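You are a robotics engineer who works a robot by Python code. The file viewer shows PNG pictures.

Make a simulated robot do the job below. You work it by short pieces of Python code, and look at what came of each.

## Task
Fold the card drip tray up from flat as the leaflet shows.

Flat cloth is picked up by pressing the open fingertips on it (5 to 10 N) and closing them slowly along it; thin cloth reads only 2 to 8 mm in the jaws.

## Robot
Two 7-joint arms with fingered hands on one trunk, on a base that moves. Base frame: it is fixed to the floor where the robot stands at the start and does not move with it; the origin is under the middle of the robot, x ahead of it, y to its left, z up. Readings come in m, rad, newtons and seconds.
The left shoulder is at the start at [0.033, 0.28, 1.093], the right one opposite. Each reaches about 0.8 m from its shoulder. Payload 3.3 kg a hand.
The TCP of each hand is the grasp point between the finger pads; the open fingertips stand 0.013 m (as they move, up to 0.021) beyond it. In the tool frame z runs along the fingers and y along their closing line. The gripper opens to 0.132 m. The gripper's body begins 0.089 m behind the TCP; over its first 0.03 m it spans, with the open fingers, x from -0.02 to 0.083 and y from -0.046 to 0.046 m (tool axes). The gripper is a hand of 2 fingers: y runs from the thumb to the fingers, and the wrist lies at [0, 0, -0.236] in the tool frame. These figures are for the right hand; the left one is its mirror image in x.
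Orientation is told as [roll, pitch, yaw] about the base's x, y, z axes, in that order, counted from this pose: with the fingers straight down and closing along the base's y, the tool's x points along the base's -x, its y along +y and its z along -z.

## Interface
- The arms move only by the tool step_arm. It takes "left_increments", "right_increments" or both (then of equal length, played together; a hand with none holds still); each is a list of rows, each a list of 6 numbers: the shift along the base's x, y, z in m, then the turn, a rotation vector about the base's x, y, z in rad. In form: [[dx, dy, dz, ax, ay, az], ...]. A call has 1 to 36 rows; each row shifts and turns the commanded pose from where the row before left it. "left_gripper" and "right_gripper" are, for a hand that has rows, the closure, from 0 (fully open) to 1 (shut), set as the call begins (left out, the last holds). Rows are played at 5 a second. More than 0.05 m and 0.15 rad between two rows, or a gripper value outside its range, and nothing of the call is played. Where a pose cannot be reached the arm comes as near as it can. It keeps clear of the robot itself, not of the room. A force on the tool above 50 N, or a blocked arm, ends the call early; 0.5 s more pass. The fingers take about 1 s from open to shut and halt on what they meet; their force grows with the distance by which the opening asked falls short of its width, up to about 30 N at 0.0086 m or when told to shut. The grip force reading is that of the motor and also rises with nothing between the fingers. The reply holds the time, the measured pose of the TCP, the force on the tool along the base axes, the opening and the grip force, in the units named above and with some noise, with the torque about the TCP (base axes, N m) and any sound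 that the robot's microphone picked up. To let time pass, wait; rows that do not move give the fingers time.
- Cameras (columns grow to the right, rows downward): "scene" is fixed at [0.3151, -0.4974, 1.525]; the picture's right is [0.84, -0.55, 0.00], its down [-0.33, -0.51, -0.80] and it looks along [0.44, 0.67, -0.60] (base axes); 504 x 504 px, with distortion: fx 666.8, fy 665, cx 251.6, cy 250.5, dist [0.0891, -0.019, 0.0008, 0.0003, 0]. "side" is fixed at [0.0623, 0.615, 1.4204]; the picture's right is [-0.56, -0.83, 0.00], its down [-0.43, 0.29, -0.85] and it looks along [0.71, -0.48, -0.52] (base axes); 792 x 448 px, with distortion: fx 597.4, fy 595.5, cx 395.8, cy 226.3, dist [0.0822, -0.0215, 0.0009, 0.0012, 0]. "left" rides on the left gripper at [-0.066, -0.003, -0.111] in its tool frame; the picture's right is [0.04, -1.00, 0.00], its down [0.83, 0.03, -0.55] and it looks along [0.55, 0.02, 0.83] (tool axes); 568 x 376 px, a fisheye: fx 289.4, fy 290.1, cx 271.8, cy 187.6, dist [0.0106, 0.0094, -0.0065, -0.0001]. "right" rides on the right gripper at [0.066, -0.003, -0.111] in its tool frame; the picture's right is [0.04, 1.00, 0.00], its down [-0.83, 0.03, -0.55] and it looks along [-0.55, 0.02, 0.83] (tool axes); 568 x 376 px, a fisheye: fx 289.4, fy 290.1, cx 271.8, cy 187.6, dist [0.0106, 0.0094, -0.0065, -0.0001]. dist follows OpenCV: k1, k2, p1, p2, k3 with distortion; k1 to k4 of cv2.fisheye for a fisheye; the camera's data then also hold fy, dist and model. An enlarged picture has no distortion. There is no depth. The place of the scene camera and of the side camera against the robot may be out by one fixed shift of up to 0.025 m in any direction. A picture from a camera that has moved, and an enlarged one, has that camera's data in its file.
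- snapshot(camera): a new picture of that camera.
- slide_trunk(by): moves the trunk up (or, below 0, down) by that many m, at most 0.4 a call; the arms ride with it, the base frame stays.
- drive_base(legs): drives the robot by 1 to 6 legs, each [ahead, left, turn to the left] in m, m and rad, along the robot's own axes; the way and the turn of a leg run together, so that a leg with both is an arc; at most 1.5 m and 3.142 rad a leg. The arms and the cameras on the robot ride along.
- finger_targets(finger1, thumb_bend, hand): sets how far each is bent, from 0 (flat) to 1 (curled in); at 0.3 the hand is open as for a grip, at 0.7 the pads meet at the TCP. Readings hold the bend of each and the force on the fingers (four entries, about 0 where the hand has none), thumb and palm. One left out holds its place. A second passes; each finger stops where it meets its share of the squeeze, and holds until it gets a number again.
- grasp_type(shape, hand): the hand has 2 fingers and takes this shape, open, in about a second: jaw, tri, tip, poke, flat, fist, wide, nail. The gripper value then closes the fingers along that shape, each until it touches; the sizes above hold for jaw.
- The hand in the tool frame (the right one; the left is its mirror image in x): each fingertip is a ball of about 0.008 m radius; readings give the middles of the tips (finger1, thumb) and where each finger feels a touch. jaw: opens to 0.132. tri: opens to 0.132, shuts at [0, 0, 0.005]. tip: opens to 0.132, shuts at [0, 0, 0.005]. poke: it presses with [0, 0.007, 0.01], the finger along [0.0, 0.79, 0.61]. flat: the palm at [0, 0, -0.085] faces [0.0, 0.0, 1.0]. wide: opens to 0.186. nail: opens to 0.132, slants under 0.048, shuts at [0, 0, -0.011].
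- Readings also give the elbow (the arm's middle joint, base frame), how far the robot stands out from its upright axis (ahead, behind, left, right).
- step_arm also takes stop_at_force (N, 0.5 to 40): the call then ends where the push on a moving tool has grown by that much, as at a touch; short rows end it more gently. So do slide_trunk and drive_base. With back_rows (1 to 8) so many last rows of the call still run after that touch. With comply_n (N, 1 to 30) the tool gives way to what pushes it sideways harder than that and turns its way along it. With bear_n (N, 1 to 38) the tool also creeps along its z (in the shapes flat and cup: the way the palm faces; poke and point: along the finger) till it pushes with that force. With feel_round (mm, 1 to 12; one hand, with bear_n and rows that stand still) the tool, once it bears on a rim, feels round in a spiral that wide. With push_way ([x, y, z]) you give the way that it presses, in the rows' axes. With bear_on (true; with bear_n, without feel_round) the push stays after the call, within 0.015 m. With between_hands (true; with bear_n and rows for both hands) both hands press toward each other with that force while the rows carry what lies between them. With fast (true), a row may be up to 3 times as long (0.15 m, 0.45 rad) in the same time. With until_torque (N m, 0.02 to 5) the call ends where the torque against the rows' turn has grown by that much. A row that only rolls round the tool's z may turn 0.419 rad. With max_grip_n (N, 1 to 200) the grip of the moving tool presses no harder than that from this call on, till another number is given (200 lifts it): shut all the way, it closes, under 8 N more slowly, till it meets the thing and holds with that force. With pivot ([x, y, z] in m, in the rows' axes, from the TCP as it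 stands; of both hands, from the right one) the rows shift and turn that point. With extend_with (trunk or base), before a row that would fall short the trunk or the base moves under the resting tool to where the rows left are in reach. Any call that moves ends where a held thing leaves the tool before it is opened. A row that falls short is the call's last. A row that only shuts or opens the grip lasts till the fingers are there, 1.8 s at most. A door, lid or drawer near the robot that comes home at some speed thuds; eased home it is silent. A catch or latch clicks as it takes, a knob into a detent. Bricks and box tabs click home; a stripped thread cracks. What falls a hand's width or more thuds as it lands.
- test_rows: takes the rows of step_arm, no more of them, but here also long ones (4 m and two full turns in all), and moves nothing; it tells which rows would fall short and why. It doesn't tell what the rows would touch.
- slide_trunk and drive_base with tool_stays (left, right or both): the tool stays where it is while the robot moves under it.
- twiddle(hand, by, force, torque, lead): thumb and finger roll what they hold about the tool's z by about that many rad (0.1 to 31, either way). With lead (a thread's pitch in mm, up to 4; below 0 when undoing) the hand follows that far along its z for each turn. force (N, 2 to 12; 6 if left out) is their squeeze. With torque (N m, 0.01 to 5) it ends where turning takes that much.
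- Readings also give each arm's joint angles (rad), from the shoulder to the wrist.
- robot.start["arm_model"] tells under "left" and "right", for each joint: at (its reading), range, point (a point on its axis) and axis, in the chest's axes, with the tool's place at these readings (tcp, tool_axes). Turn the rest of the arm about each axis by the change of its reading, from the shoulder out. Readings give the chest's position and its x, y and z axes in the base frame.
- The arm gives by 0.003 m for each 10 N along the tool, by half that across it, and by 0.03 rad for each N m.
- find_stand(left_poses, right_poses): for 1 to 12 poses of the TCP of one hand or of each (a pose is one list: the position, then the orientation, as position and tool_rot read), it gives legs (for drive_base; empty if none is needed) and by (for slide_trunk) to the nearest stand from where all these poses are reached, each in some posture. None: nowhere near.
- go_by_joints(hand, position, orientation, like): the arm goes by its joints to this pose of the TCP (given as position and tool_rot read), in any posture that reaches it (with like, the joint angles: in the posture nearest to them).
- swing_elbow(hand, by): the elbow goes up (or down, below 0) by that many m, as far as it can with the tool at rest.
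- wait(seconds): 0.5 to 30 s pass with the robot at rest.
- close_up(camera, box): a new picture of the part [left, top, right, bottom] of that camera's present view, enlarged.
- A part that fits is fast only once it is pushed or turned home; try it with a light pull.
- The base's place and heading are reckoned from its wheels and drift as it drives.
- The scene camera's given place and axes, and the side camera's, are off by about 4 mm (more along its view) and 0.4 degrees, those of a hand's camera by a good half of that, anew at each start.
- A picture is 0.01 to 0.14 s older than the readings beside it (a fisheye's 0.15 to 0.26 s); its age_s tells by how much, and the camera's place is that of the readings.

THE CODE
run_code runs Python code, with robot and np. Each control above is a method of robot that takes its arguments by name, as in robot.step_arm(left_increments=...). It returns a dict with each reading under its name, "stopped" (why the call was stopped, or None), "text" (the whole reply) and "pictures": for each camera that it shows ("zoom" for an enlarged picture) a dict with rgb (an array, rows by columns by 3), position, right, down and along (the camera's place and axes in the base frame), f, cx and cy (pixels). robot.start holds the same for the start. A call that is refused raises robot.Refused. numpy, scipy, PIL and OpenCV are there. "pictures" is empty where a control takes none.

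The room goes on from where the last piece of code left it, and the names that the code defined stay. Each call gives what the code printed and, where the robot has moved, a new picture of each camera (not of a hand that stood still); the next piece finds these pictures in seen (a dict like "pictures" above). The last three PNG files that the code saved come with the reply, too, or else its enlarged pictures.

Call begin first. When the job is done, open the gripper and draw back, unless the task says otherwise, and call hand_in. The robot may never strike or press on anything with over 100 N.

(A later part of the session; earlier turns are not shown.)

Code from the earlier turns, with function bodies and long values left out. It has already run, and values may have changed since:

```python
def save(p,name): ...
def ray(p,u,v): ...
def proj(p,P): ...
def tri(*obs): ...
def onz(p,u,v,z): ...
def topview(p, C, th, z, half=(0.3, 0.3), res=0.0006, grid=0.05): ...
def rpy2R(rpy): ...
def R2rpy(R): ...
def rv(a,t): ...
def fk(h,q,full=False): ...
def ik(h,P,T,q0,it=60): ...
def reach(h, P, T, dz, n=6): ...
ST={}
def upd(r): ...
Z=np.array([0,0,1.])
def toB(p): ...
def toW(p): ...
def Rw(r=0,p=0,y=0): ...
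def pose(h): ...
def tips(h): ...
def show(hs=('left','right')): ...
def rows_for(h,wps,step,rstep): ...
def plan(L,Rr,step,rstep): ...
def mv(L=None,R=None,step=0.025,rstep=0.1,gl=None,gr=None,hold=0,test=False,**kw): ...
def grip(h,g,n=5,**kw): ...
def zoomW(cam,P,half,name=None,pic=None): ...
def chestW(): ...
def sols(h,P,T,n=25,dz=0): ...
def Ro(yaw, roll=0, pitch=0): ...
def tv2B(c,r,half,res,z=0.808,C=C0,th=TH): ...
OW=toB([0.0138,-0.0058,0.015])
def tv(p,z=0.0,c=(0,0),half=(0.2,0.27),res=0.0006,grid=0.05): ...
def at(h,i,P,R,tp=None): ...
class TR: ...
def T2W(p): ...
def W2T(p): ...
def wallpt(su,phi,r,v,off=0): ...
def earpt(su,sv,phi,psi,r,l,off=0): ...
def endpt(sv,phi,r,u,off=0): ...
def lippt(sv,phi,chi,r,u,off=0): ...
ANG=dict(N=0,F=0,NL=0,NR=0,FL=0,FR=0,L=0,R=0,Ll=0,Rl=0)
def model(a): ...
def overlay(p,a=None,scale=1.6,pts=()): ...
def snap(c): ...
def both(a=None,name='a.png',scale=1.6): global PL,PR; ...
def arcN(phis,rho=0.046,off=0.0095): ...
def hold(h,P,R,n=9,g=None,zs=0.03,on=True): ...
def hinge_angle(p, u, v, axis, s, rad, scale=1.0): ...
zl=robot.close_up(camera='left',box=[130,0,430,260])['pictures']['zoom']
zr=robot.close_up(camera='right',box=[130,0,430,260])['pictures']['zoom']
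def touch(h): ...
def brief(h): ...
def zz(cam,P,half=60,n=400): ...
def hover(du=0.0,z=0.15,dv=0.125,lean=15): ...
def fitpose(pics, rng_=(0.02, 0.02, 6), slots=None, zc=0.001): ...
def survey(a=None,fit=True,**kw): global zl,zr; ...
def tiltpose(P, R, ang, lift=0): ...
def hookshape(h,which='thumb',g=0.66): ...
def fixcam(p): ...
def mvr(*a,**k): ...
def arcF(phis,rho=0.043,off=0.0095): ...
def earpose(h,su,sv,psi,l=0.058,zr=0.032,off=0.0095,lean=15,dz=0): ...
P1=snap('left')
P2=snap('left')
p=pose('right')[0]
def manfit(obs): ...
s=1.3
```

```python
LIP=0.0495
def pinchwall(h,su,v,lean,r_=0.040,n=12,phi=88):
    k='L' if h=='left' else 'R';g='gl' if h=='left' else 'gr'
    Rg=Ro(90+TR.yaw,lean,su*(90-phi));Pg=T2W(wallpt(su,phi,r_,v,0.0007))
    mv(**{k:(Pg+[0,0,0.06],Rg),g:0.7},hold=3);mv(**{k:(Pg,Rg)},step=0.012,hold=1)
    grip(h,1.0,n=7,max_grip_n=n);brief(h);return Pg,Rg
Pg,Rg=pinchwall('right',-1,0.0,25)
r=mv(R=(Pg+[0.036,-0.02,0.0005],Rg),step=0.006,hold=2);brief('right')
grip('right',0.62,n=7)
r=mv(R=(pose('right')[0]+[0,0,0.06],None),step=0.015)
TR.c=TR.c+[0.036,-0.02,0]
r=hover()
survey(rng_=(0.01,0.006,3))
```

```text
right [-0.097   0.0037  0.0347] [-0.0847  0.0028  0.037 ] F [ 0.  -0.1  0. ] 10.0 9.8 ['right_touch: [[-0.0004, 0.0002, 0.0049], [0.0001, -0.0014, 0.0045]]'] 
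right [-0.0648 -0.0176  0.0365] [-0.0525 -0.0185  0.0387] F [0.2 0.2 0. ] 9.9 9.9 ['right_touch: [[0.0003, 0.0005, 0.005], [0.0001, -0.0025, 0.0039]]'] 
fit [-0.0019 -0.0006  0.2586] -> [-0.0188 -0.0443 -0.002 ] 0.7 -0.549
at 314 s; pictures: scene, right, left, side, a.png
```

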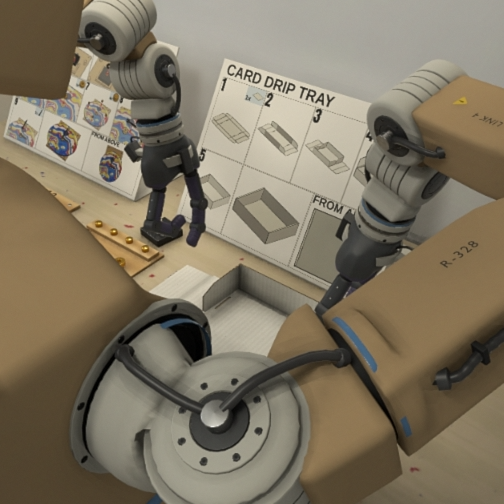

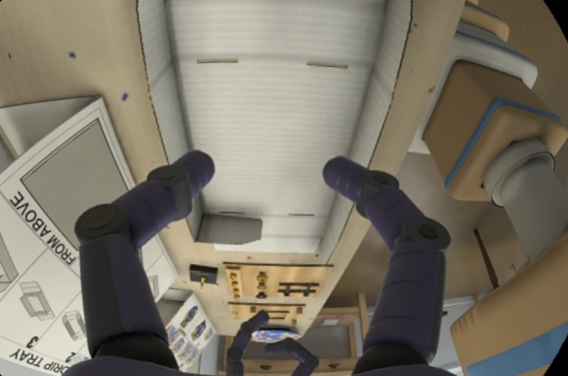

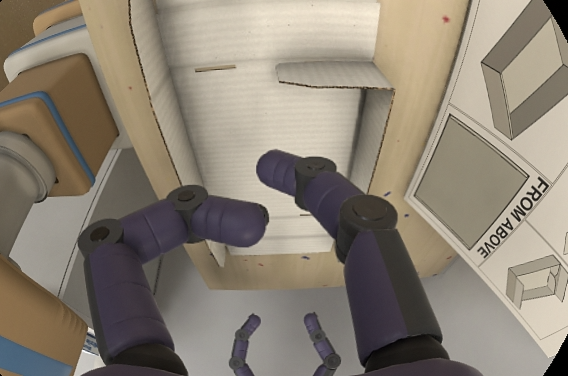

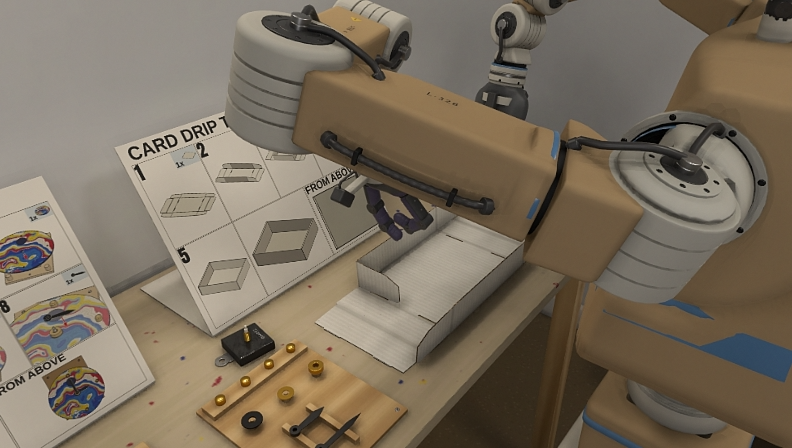

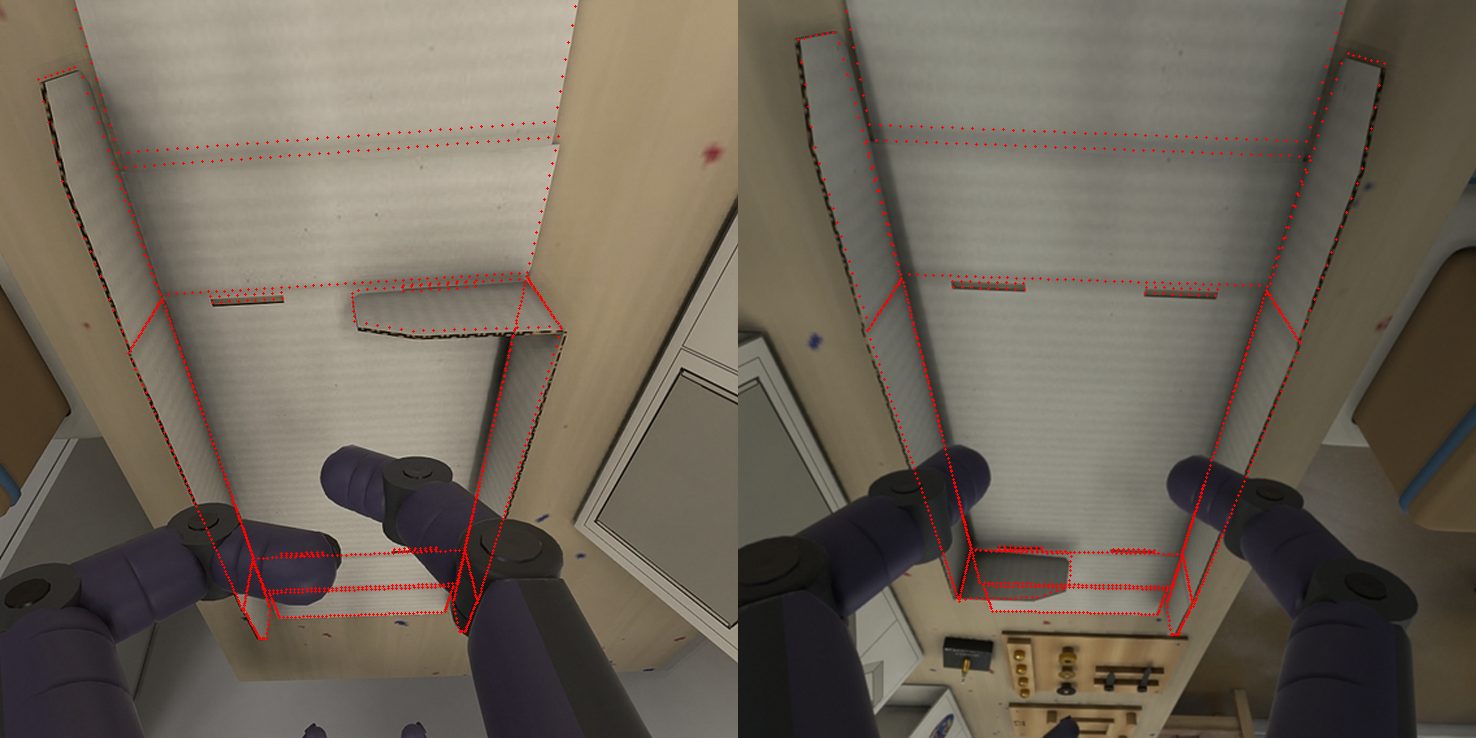

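```python
mv(R=(T2W([0.0,-0.03,0.09]),Ro(90,25)),gr=0.55,hold=3)
hold('right',T2W([0.0,-0.02,0]),Ro(90,25),n=8)
def do_ear(h,su,sv,top=130):
    k='L' if h=='left' else 'R'
    pre=[earpose(h,su,sv,-10,dz=0.08),earpose(h,su,sv,-10)]
    t=mv(**{k:pre+[earpose(h,su,sv,s) for s in(45,90,top)]},step=0.045,rstep=0.145,test=True);print(t.split('\n')[0])
    if 'every row' not in t: return
    mv(**{k:pre[0]},rstep=0.14);mv(**{k:pre[1]},step=0.015,hold=1);brief(h)
    mvr(**{k:[earpose(h,su,sv,s) for s in(0,10,20,30,45)]},step=0.006,hold=1);brief(h)
    if max(ST[h+'_finger forces'])>2: print('too hard');return
    mvr(**{k:[earpose(h,su,sv,s) for s in(60,75,90,100,110,120,top)]},step=0.006,hold=3);brief(h)
    mvr(**{k:[earpose(h,su,sv,s) for s in(115,100,85,70)]+[earpose(h,su,sv,70,dz=0.06)]},step=0.01,hold=2)
r=mv(L=(T2W([-0.06,0.16,0.12]),Ro(200,-15,0)),rstep=0.14);show(['left'])
do_ear('left',-1,1)
save(overlay(snap('left'),dict(NL=90)),'a.png')
```

```text
left p [-0.0804  0.1158  0.1187] rpy [  14.2   -4.9 -160.6] F [ 0.6  0.2 -0.4] open 0.0001 ff [0.0, 0.0, 0.0, 0.0, 0.1, 0.0] 
    tips [-0.0766  0.115   0.1525] [-0.0808  0.1146  0.114 ] q [1.824, 0.634, -1.7, 2.154, -1.211, 0.161, 1.913]
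  >> right_still pressing with: 8
  >> right_touch: [[0.0048, 0.038, 0.0147], [0.0049, -0.0432, 0.0145]]
  >> left joints allow a turn about the tool's z of: [4.887, -1.047]
every row is in reach
left [-0.1024  0.1742  0.0694] [-0.1119  0.1688  0.0322] F [-0.2 -0.4  0. ] 0.0 0.0 [] 
left [-0.0523  0.1639  0.0709] [-0.0594  0.1618  0.0329] F [-0.1 -0.5  0. ] 0.0 0.3 ['left_touch: [-, [0.0018, 0.0083, 0.0057]]'] 
left [-0.0407  0.0834  0.0701] [-0.0404  0.084   0.0314] F [0.2 0.4 0.5] 0.1 0.4 ['left_touch: [-, [-0.0039, 0.0069, 0.0066]]']
at 337 s; pictures: scene, right, left, side, a.png
```

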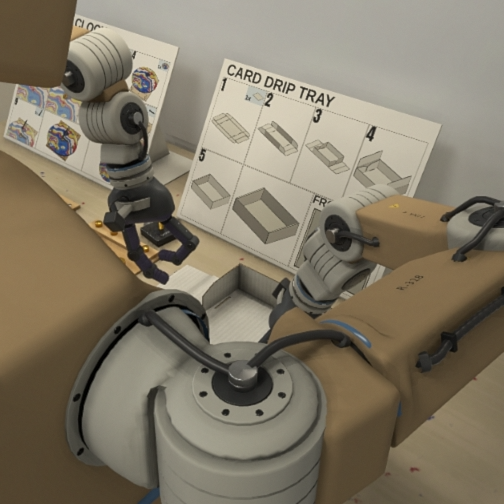

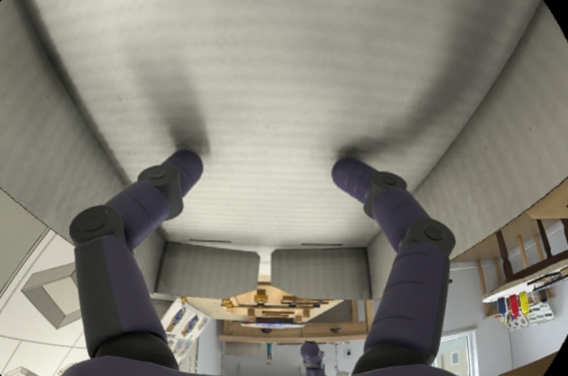

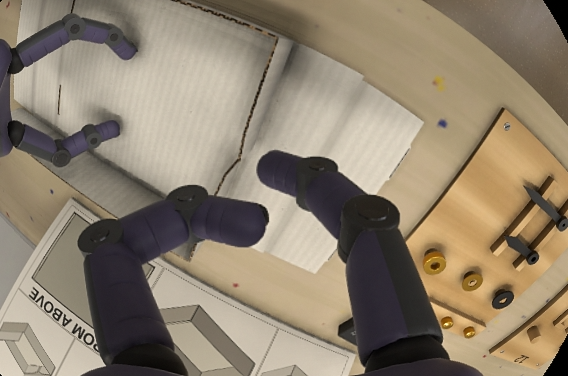

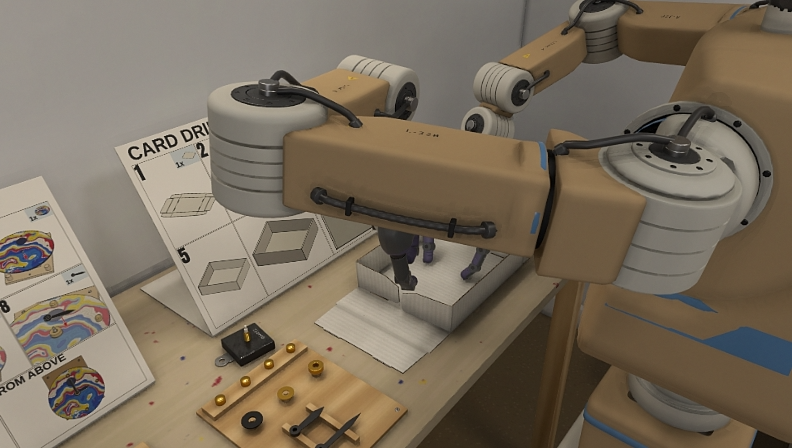

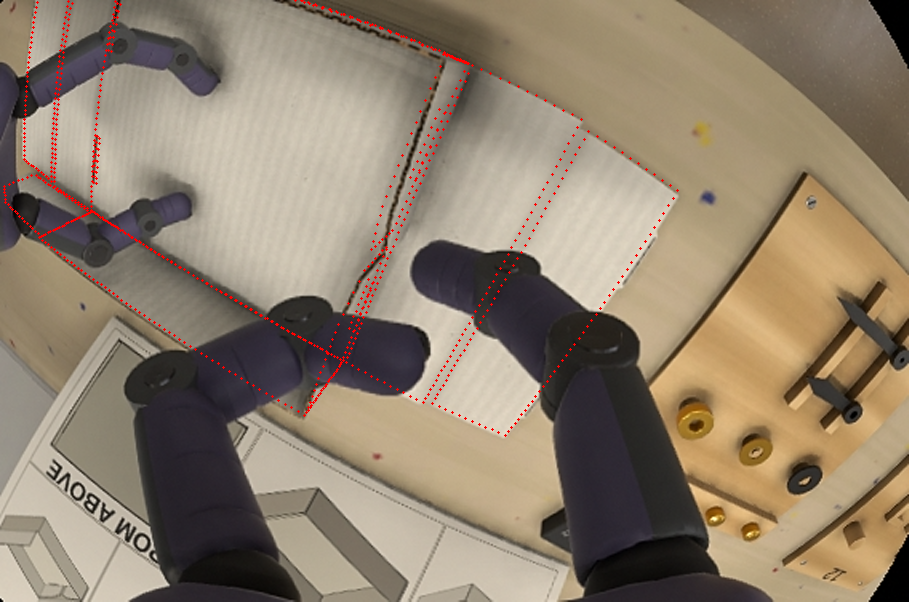

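```python
ANG['NL']=89
r=mv(R=(pose('right')[0]+[0,0,0.08],None),step=0.015)
r=mv(L=(T2W([0,0.10,0.13]),Ro(90,-18)),R=(T2W([0.05,-0.17,0.13]),Ro(60,15)),rstep=0.14)
upd(robot.grasp_type(shape='jaw',hand='left'));upd(robot.grasp_type(shape='poke',hand='right'));grip('left',0.55,n=8)
print(ST['left_fingertips'],ST['right_fingertips'])
mv(L=(T2W([0,0.025,0.10]),None))
hold('left',T2W([0.0,0.025,0]),Ro(90,-18),n=8);brief('left')
do_ear('right',1,-1)
save(overlay(snap('right'),dict(FR=90)),'a.png')
```

```text
[[0.0007, 0.0381, 0.0047], [0.0, -0.038, 0.0047]] [[0.0007, 0.0107, -0.0333], [0.0001, -0.0001, 0.0039]]
left [-0.038   0.0231  0.0118] [0.0381 0.023  0.0115] F [-0.5  1.2  5.8] 6.5 0.3 ['left_touch: [[-0.0047, 0.039, 0.0143], [-0.005, -0.042, 0.0137]]'] 
every row is in reach
right [ 0.1015 -0.1726  0.0692] [ 0.1113 -0.1678  0.0321] F [-0.4  0.1 -0.4] 0.0 0.0 [] 
right [ 0.0501 -0.1645  0.07  ] [ 0.057  -0.1625  0.0311] F [ 0.7 -0.2 -0.6] 0.0 0.4 ['right_touch: [-, [0.0009, 0.0078, 0.0061]]'] 
right [ 0.0412 -0.084   0.0729] [ 0.0409 -0.0842  0.0334] F [-0.3 -0.5  0. ] 0.0 0.5 []
at 368 s; pictures: scene, right, left, side, a.png
```

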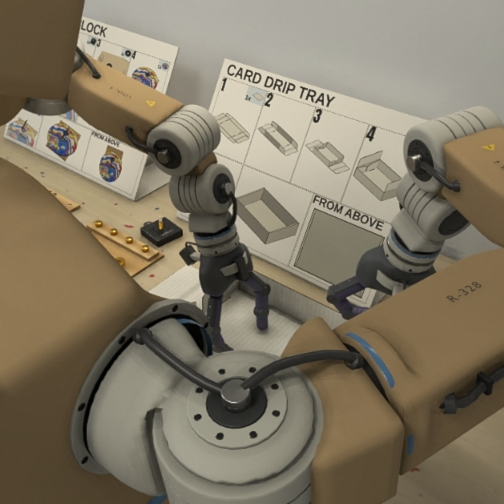

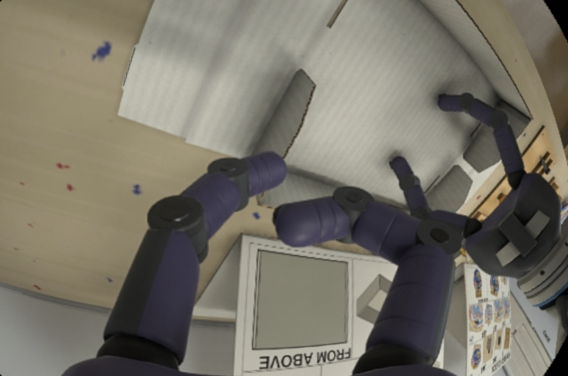

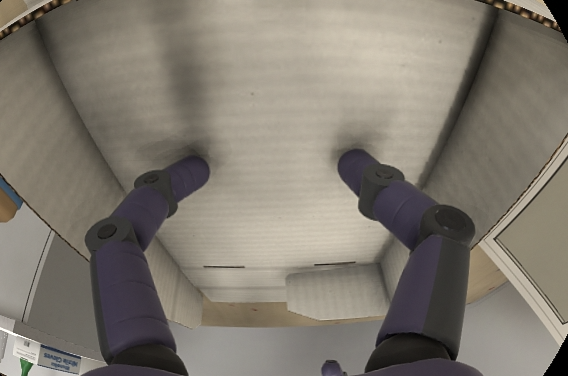

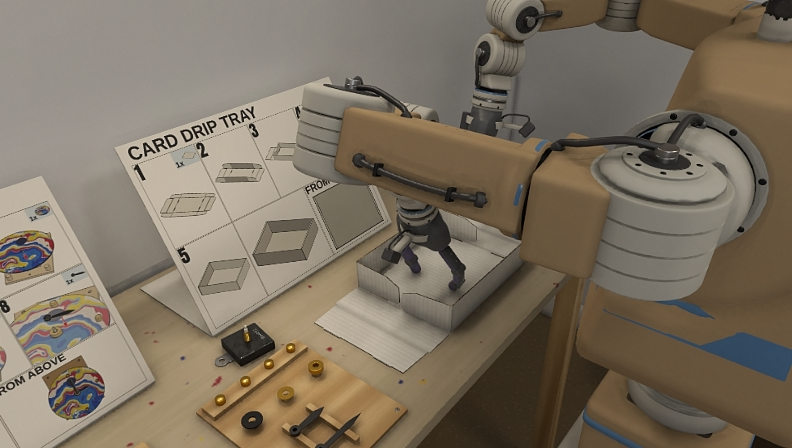

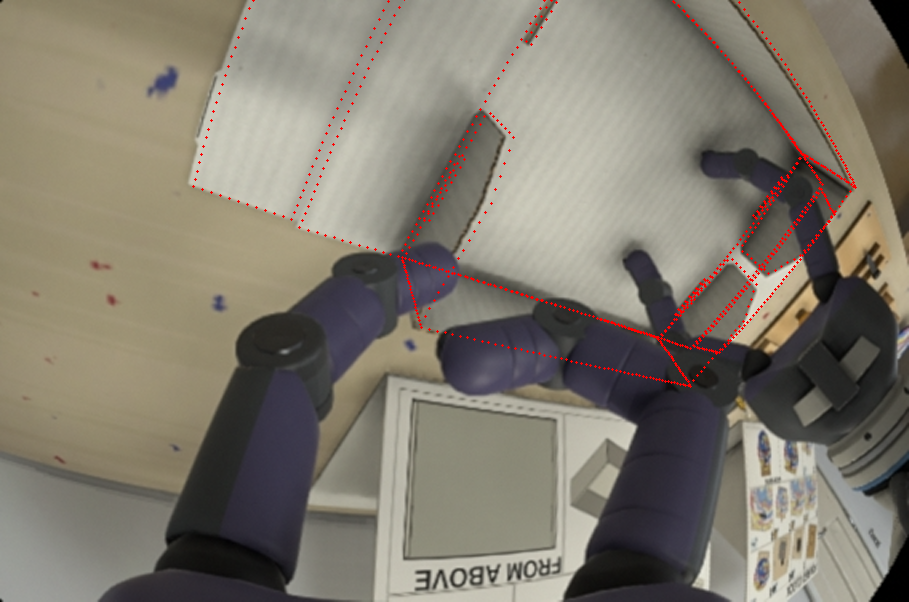

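```python
ANG['FR']=89
r=mv(R=(T2W([-0.06,-0.16,0.12]),Ro(-20,15,0)),rstep=0.14);show(['right'])
do_ear('right',-1,-1)
save(overlay(snap('right'),dict(NR=90)),'a.png')
```

```text
right p [-0.0769 -0.2035  0.1196] rpy [ 14.    4.9 -19.5] F [-0.  -0.4 -0.6] open 0.0 ff [0.0, 0.0, 0.0, 0.1, 0.1, 0.1] 
    tips [-0.074  -0.202   0.1544] [-0.0769 -0.2021  0.115 ] q [1.827, 0.649, -1.702, 2.129, -1.22, 0.176, 1.866]
  >> left_still pressing with: 8
  >> left_touch: [[-0.0042, 0.0385, 0.0137], [-0.0051, -0.0423, 0.0139]]
  >> right joints allow a turn about the tool's z of: [1.047, -4.887]
every row is in reach
right [-0.1034 -0.1749  0.0698] [-0.1123 -0.1705  0.0315] F [-0.8 -0.2  0.2] 0.1 0.1 [] 
right [-0.051  -0.1619  0.072 ] [-0.0567 -0.1605  0.0329] F [-0.1  0.1 -0.2] 0.0 0.3 ['right_touch: [-, [-0.0013, 0.0083, 0.0069]]'] 
right [-0.043  -0.0846  0.0725] [-0.0413 -0.085   0.033 ] F [-0.  -0.3  0.1] 0.0 0.3 ['right_touch: [-, [0.0062, 0.0061, 0.0063]]']
at 384 s; pictures: scene, right, side, a.png
```

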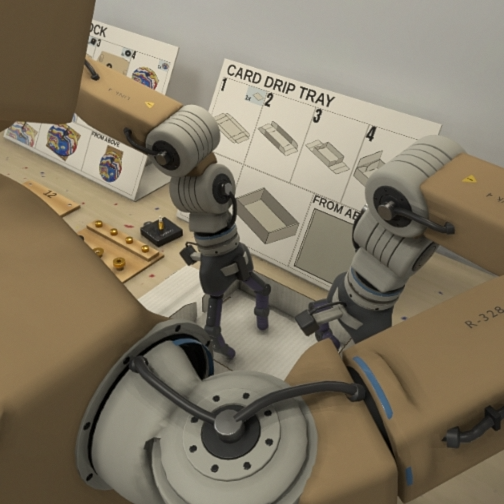

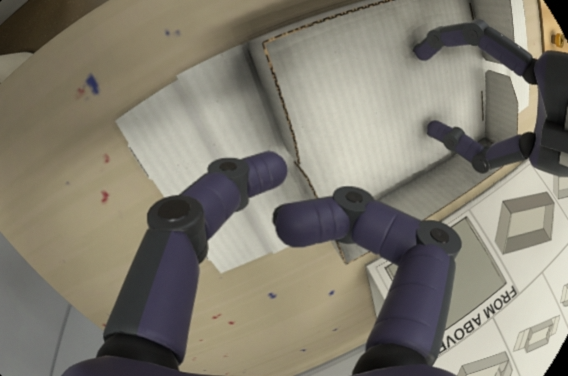

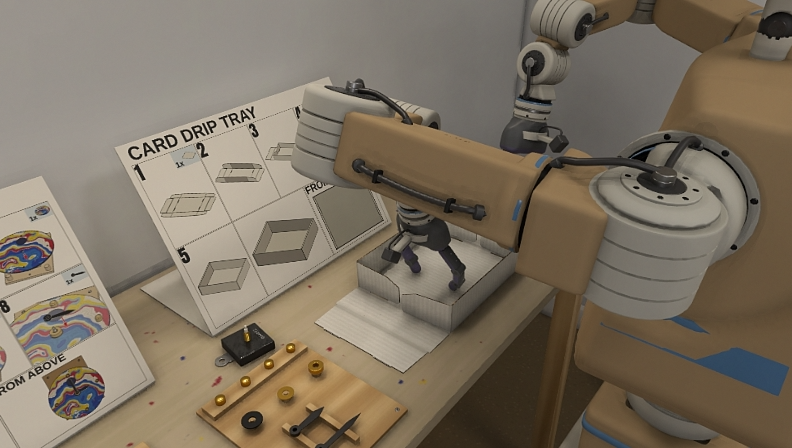

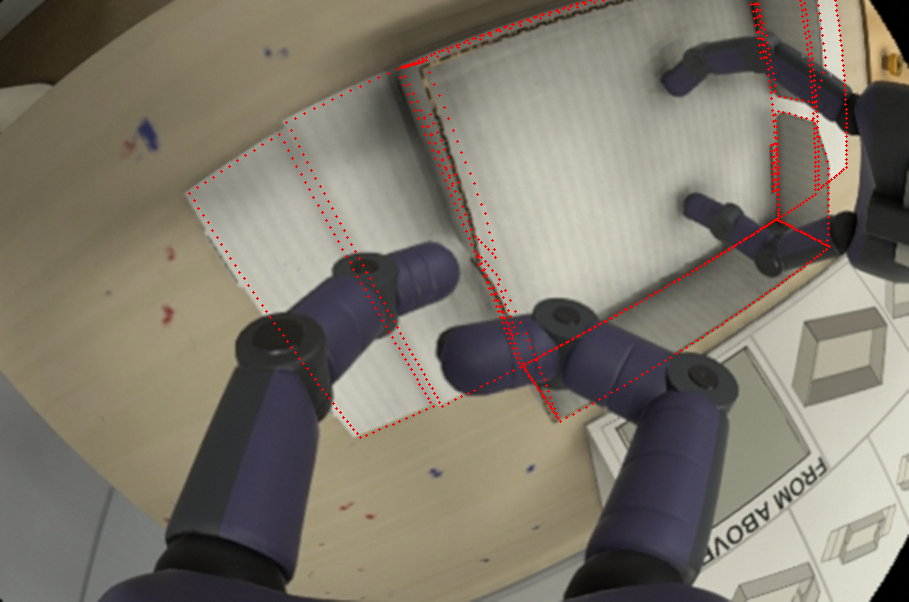

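```python
ANG.update(NR=86,FR=87)
r=mv(R=(T2W([-0.04,-0.24,0.10]),Ro(0,10,0)),rstep=0.14)
hookshape('right','thumb')
r=mv(L=(pose('left')[0]+[0,0,0.075],None),step=0.015)
def RH(sv,roll=10): return Ro((0 if sv<0 else 180)+TR.yaw,-sv*roll,0)
uH=-0.035
print(mv(R=[at('right',1,T2W([uH,-0.245,0.011]),RH(-1)),at('right',1,T2W([uH,-0.212,0.011]),RH(-1)),at('right',1,T2W([0,-0.10,0.09]),RH(-1))],test=True))
Pg,Rg=pinchwall('left',-1,-0.005,-20,n=20)
r=mv(L=(Pg+[0.002,0,0.036],Rg),step=0.006,hold=2);brief('left')
r=mv(R=at('right',1,T2W([uH,-0.248,0.045]),RH(-1)),hold=1)
PL=snap('left');PR=snap('right');save(np.vstack([overlay(PL),overlay(PR)]),'a.png')
```

```text
[[-0.0001, -0.0217, -0.0437], [-0.0003, -0.031, -0.0117]] [1.0, 0.4]
every row is in reach
right fingertips at the last pose, as now bent (base frame): [[0.748, -0.01, 0.945], [0.749, -0.013, 0.911]]
left [-0.101  -0.0059  0.0347] [-0.0876 -0.0047  0.036 ] F [-0.1 -0.  -0. ] 18.0 17.9 ['left_touch: [[-0.0002, 0.0014, 0.0048], [0.0002, -0.0011, 0.0042]]'] 
left [-0.0987 -0.008   0.0717] [-0.0853 -0.007   0.073 ] F [-0.2 -0.  -0.6] 18.2 18.1 ['left_touch: [[-0.0005, 0.001, 0.0053], [0.0006, -0.0014, 0.0037]]']
at 404 s; pictures: scene, right, left, side, a.png
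```

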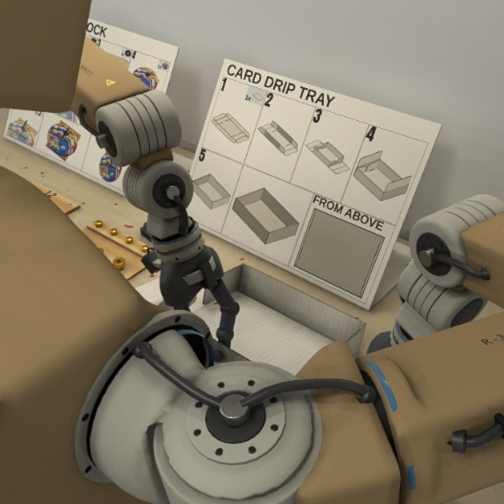

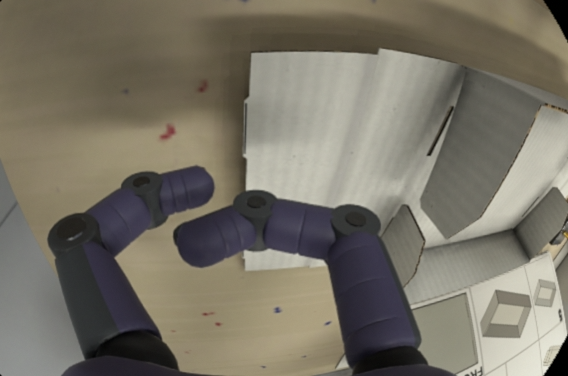

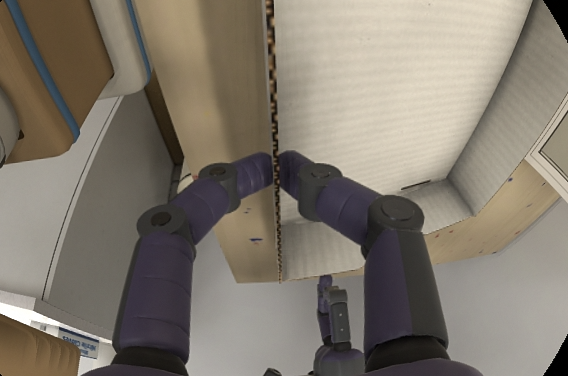

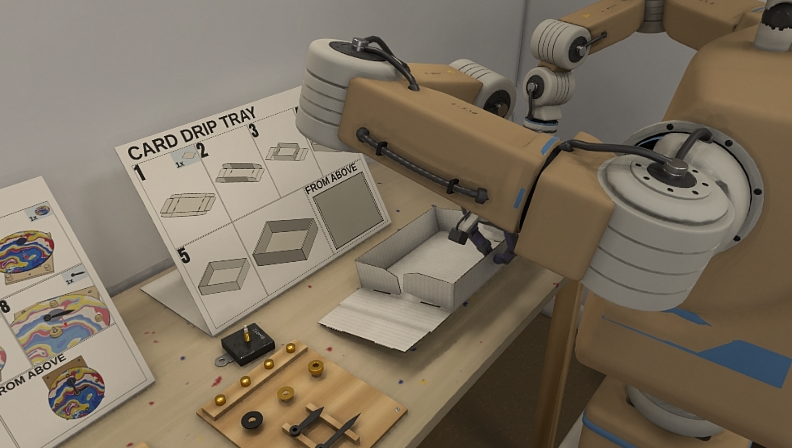

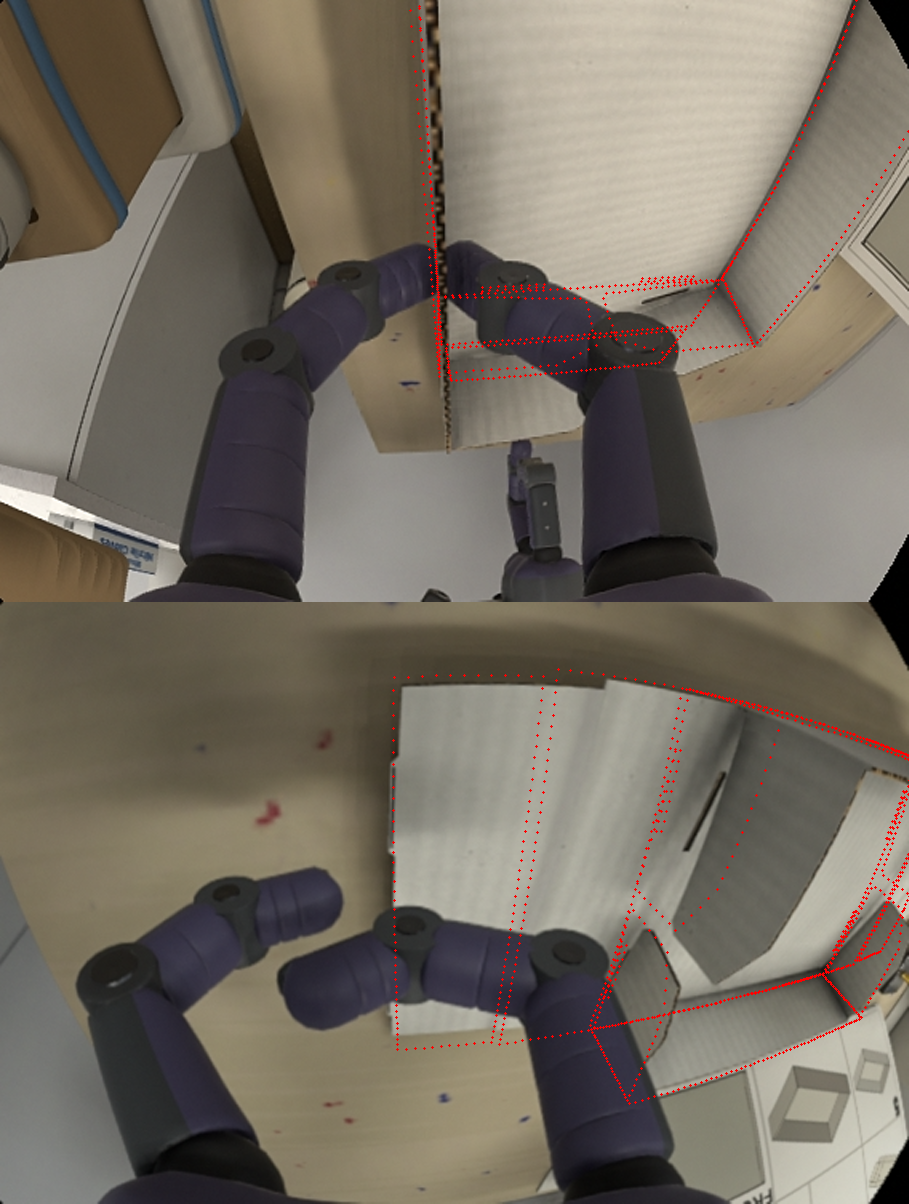

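```python
r=mv(R=at('right',1,T2W([uH,-0.246,0.0115]),RH(-1)),step=0.005,stop_at_force=2);brief('right')
r=mvr(R=at('right',1,T2W([uH,-0.214,0.0115]),RH(-1)),step=0.004,hold=2);brief('right')
P1=snap('right')
r=mvr(L=(Pg+[0.0,0,0.002],Rg),step=0.005,hold=2);brief('left');brief('right')
P2=snap('right')
save(np.vstack([overlay(P1),overlay(P2,dict(R=10))]),'a.png')
```

```text
right [-0.0351 -0.2416  0.0428] [-0.0348 -0.2451  0.0097] F [ 0.  -0.5  0.7] 0.2 0.1 [] 
right [-0.0342 -0.2105  0.0441] [-0.0339 -0.2141  0.011 ] F [ 0.4 -0.9  0.3] 0.4 0.6 ['right_touch: [[0.0018, -0.0069, -0.0221], [0.0, -0.0412, -0.026]]'] 
left [-0.1013 -0.0067  0.0367] [-0.088  -0.0068  0.0378] F [0.1 0.1 0.4] 18.3 18.6 ['left_touch: [[0.0, 0.0008, 0.0048], [-0.0005, -0.0011, 0.0041]]'] 
right [-0.0344 -0.2098  0.0444] [-0.0339 -0.2139  0.0108] F [ 0.3 -0.1 -0.6] 0.1 0.4 ['right_touch: [-, [0.0014, -0.0398, -0.0258]]']
at 411 s; pictures: scene, right, left, side, a.png
```

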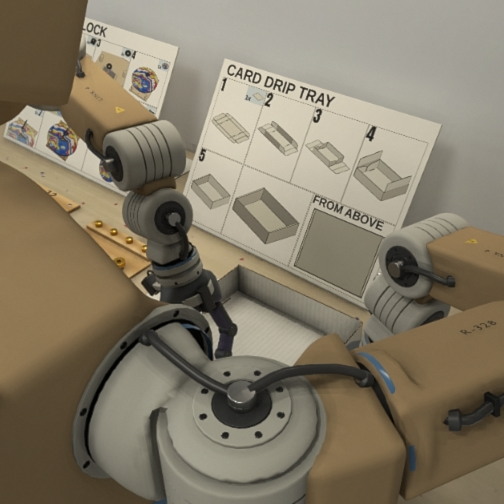

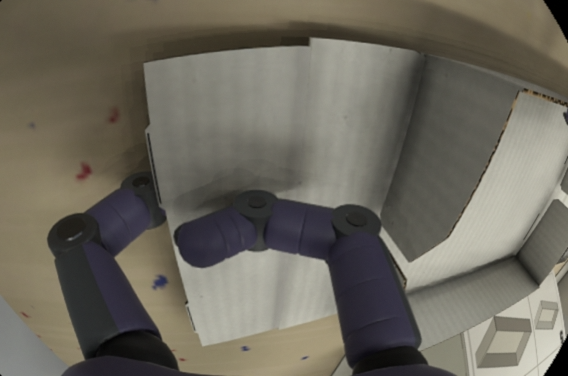

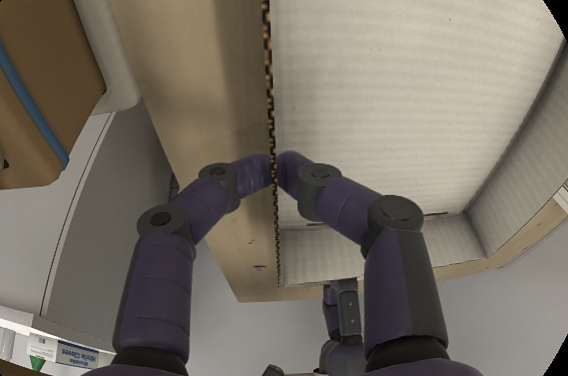

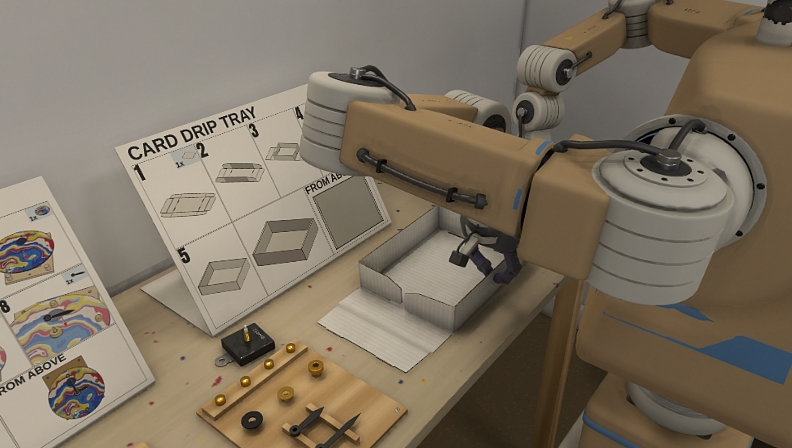

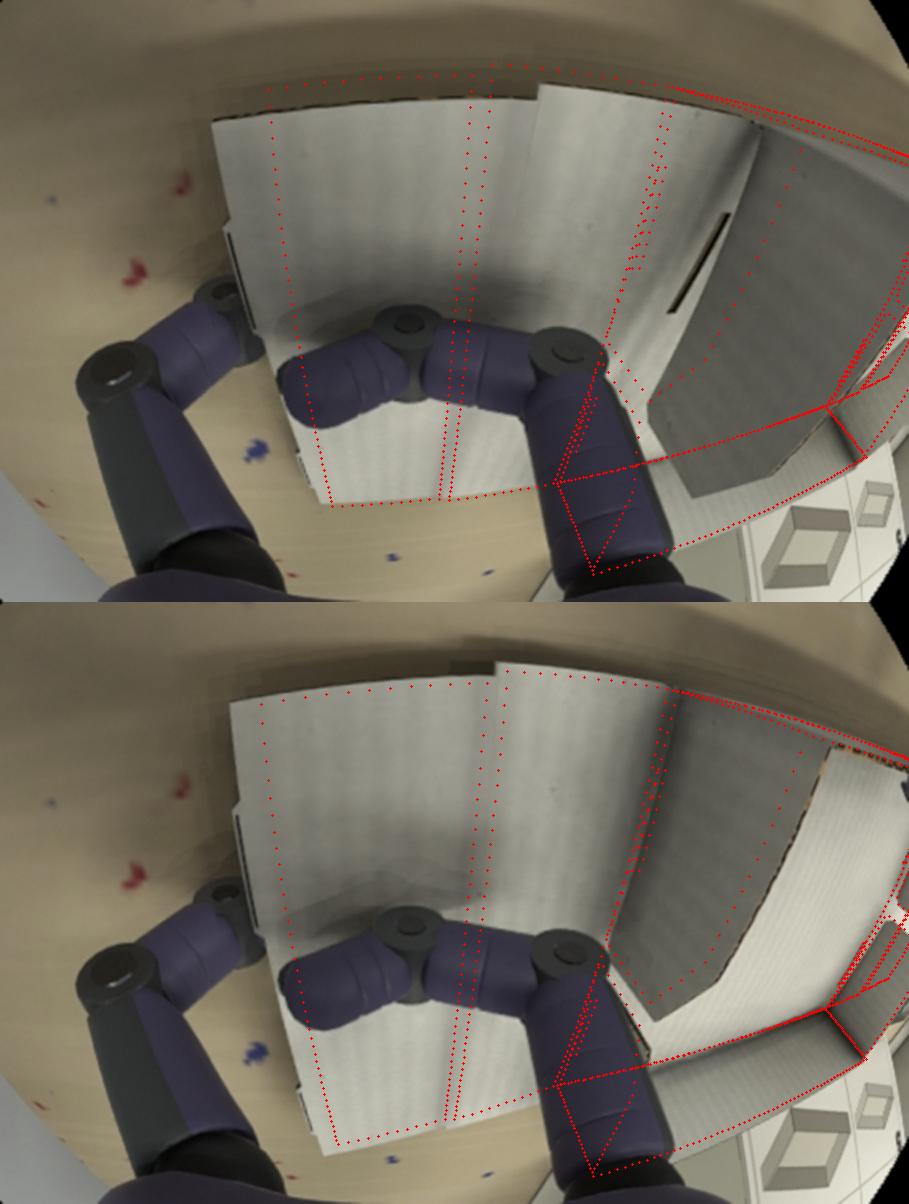

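```python
grip('left',0.55,n=8)
r=mvr(L=(pose('left')[0]+[0,0,0.045],None),step=0.015)
r=mvr(L=(T2W([-0.012,0.01,0.085]),Ro(90,-18)))
hold('left',T2W([-0.012,0.01,0]),Ro(90,-18),n=10);brief('left');brief('right')
def endarc(h,sv,pts,u,r_=0.036,roll=10):
    return [at(h,1,T2W(lippt(sv,f,c,r_,u,0.0095)),RH(sv,roll)) for f,c in pts]
r=mvr(R=endarc('right',-1,[(15,12),(22,18),(30,24),(40,26),(50,27)],uH),step=0.006,hold=2);brief('right');brief('left')
both(dict(R=50,Rl=27))
```

```text
left [-0.0498  0.0104  0.0119] [0.0256 0.009  0.0115] F [-0.   1.9  8. ] 6.3 3.3 ['left_touch: [[-0.0046, 0.0375, 0.0136], [-0.0054, -0.0428, 0.0126]]'] 
right [-0.0345 -0.2096  0.0445] [-0.0341 -0.2138  0.0109] F [ 0.  -0.3 -0.4] 0.1 0.4 ['right_touch: [-, [-0.0005, -0.0381, -0.0239]]'] 
right [-0.0357 -0.1646  0.1126] [-0.0356 -0.1697  0.0781] F [-0.3 -0.6 -0.6] 0.1 0.7 ['right_touch: [-, [0.0001, -0.0241, -0.012]]'] 
left [-0.0496  0.0103  0.0121] [0.026  0.0087 0.011 ] F [-0.7  2.3 10. ] 6.5 3.8 ['left_touch: [[-0.0054, 0.0394, 0.0143], [-0.0049, -0.0416, 0.0148]]']
at 424 s; pictures: scene, right, left, side, a.png
```

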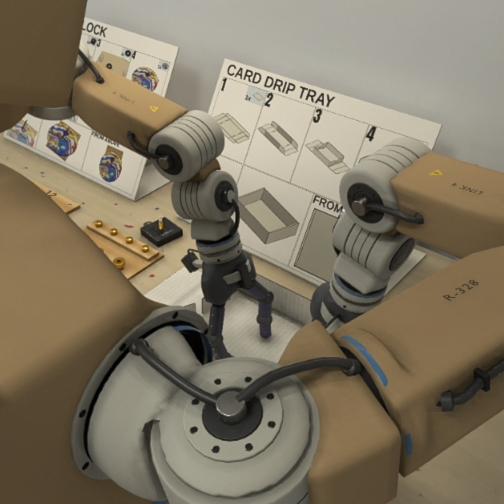

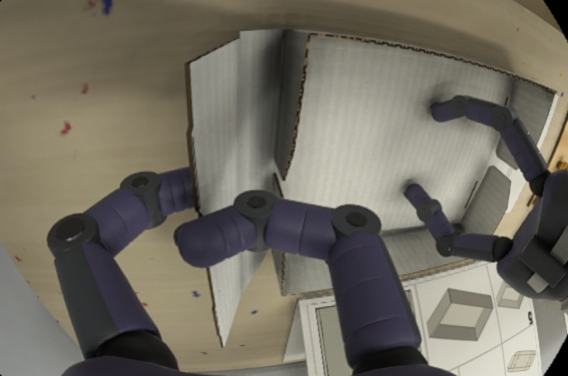

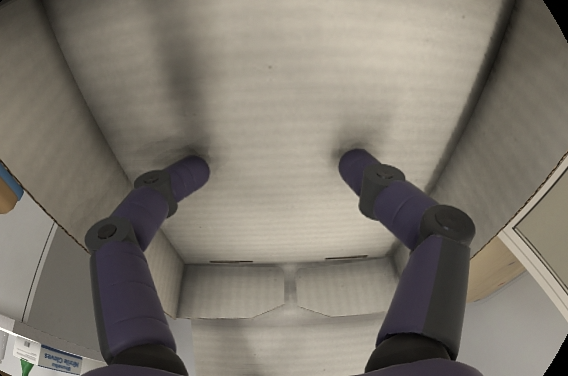

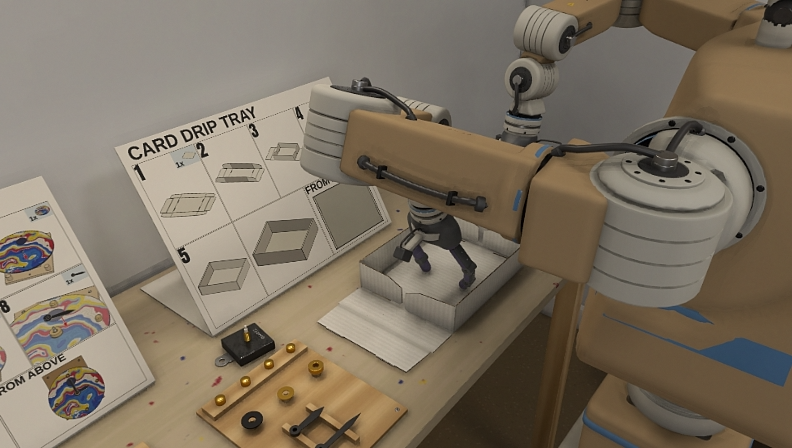

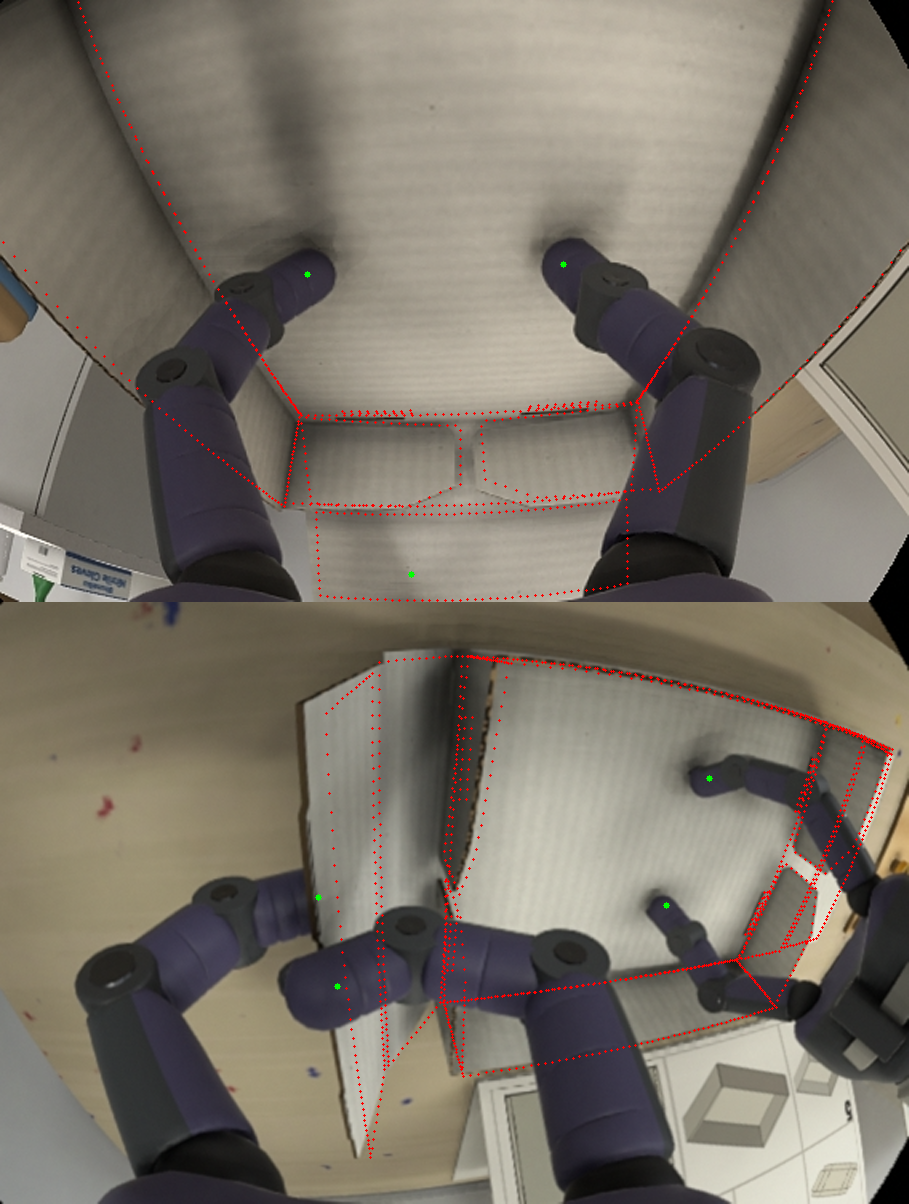

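```python
r=mvr(R=endarc('right',-1,[(60,25),(70,25),(80,25),(90,25)],uH),step=0.006,hold=2);brief('right');brief('left')
P1=snap('right')
r=mvr(R=endarc('right',-1,[(90,35),(90,45)],uH),step=0.005,hold=4);brief('right');brief('left')
P2=snap('right')
save(np.vstack([overlay(P1,dict(R=90,Rl=25)),overlay(P2,dict(R=90,Rl=45))]),'a.png')
```

```text
right [-0.0359 -0.1061  0.1316] [-0.0358 -0.1113  0.0971] F [-0.2 -1.6  0.2] 0.1 1.3 ['right_touch: [-, [-0.0011, -0.0279, -0.0032]]'] 
left [-0.0497  0.0104  0.0123] [0.0259 0.0086 0.011 ] F [-0.1  2.  10. ] 8.5 0.9 ['left_touch: [[-0.0042, 0.0381, 0.0141], [-0.0052, -0.0433, 0.0137]]'] 
right [-0.0357 -0.0878  0.1242] [-0.0356 -0.093   0.0897] F [ 0.1 -1.6  1.1] 0.0 1.9 ['right_touch: [-, [-0.0007, -0.0291, -0.0021]]'] 
left [-0.0499  0.0103  0.0122] [0.0256 0.0086 0.0108] F [-0.6  1.7  9. ] 6.7 2.3 ['left_touch: [[-0.0051, 0.0379, 0.014], [-0.0051, -0.0418, 0.0148]]']
at 429 s; pictures: scene, right, side, a.png
```

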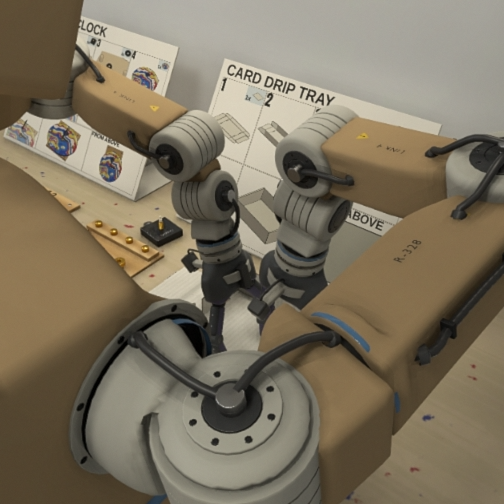

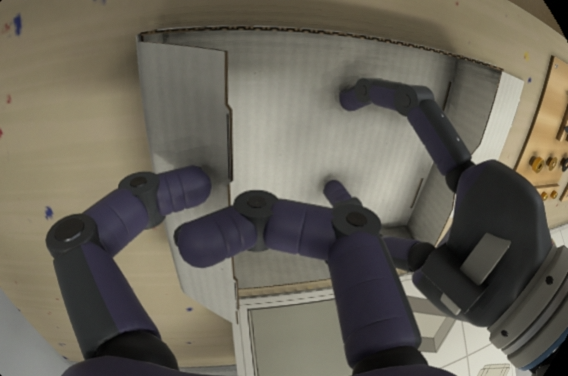

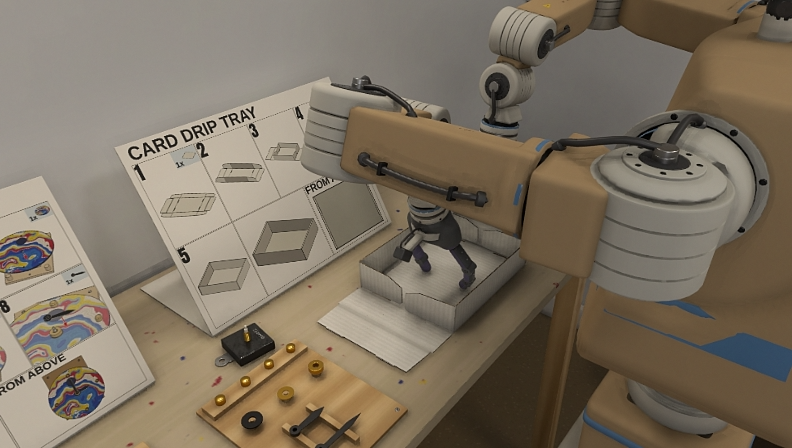

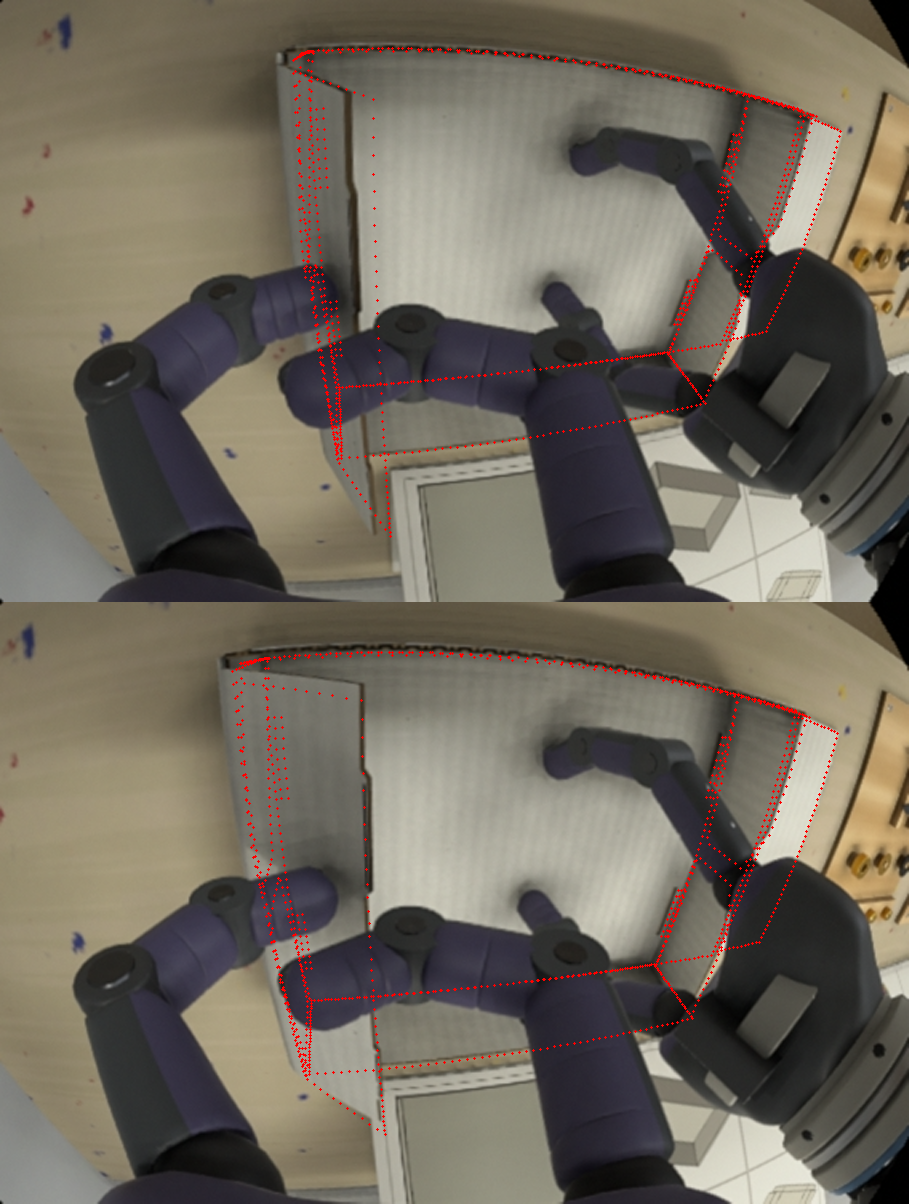

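```python
r=mvr(R=endarc('right',-1,[(90,25),(80,15),(65,8),(50,0),(42,0)],uH),step=0.01,hold=1);brief('right')
r=mvr(R=(pose('right')[0]+[0,-0.015,0.07],None),hold=2)
save(overlay(snap('right'),dict(R=60,Rl=10)),'a.png')
```

```text
right [-0.0352 -0.1886  0.0902] [-0.0351 -0.1901  0.0559] F [0.2 0.4 1.2] 1.1 0.0 ['right_touch: [[0.0041, -0.0256, -0.0373], -]']
at 434 s; pictures: scene, right, side, a.png
```

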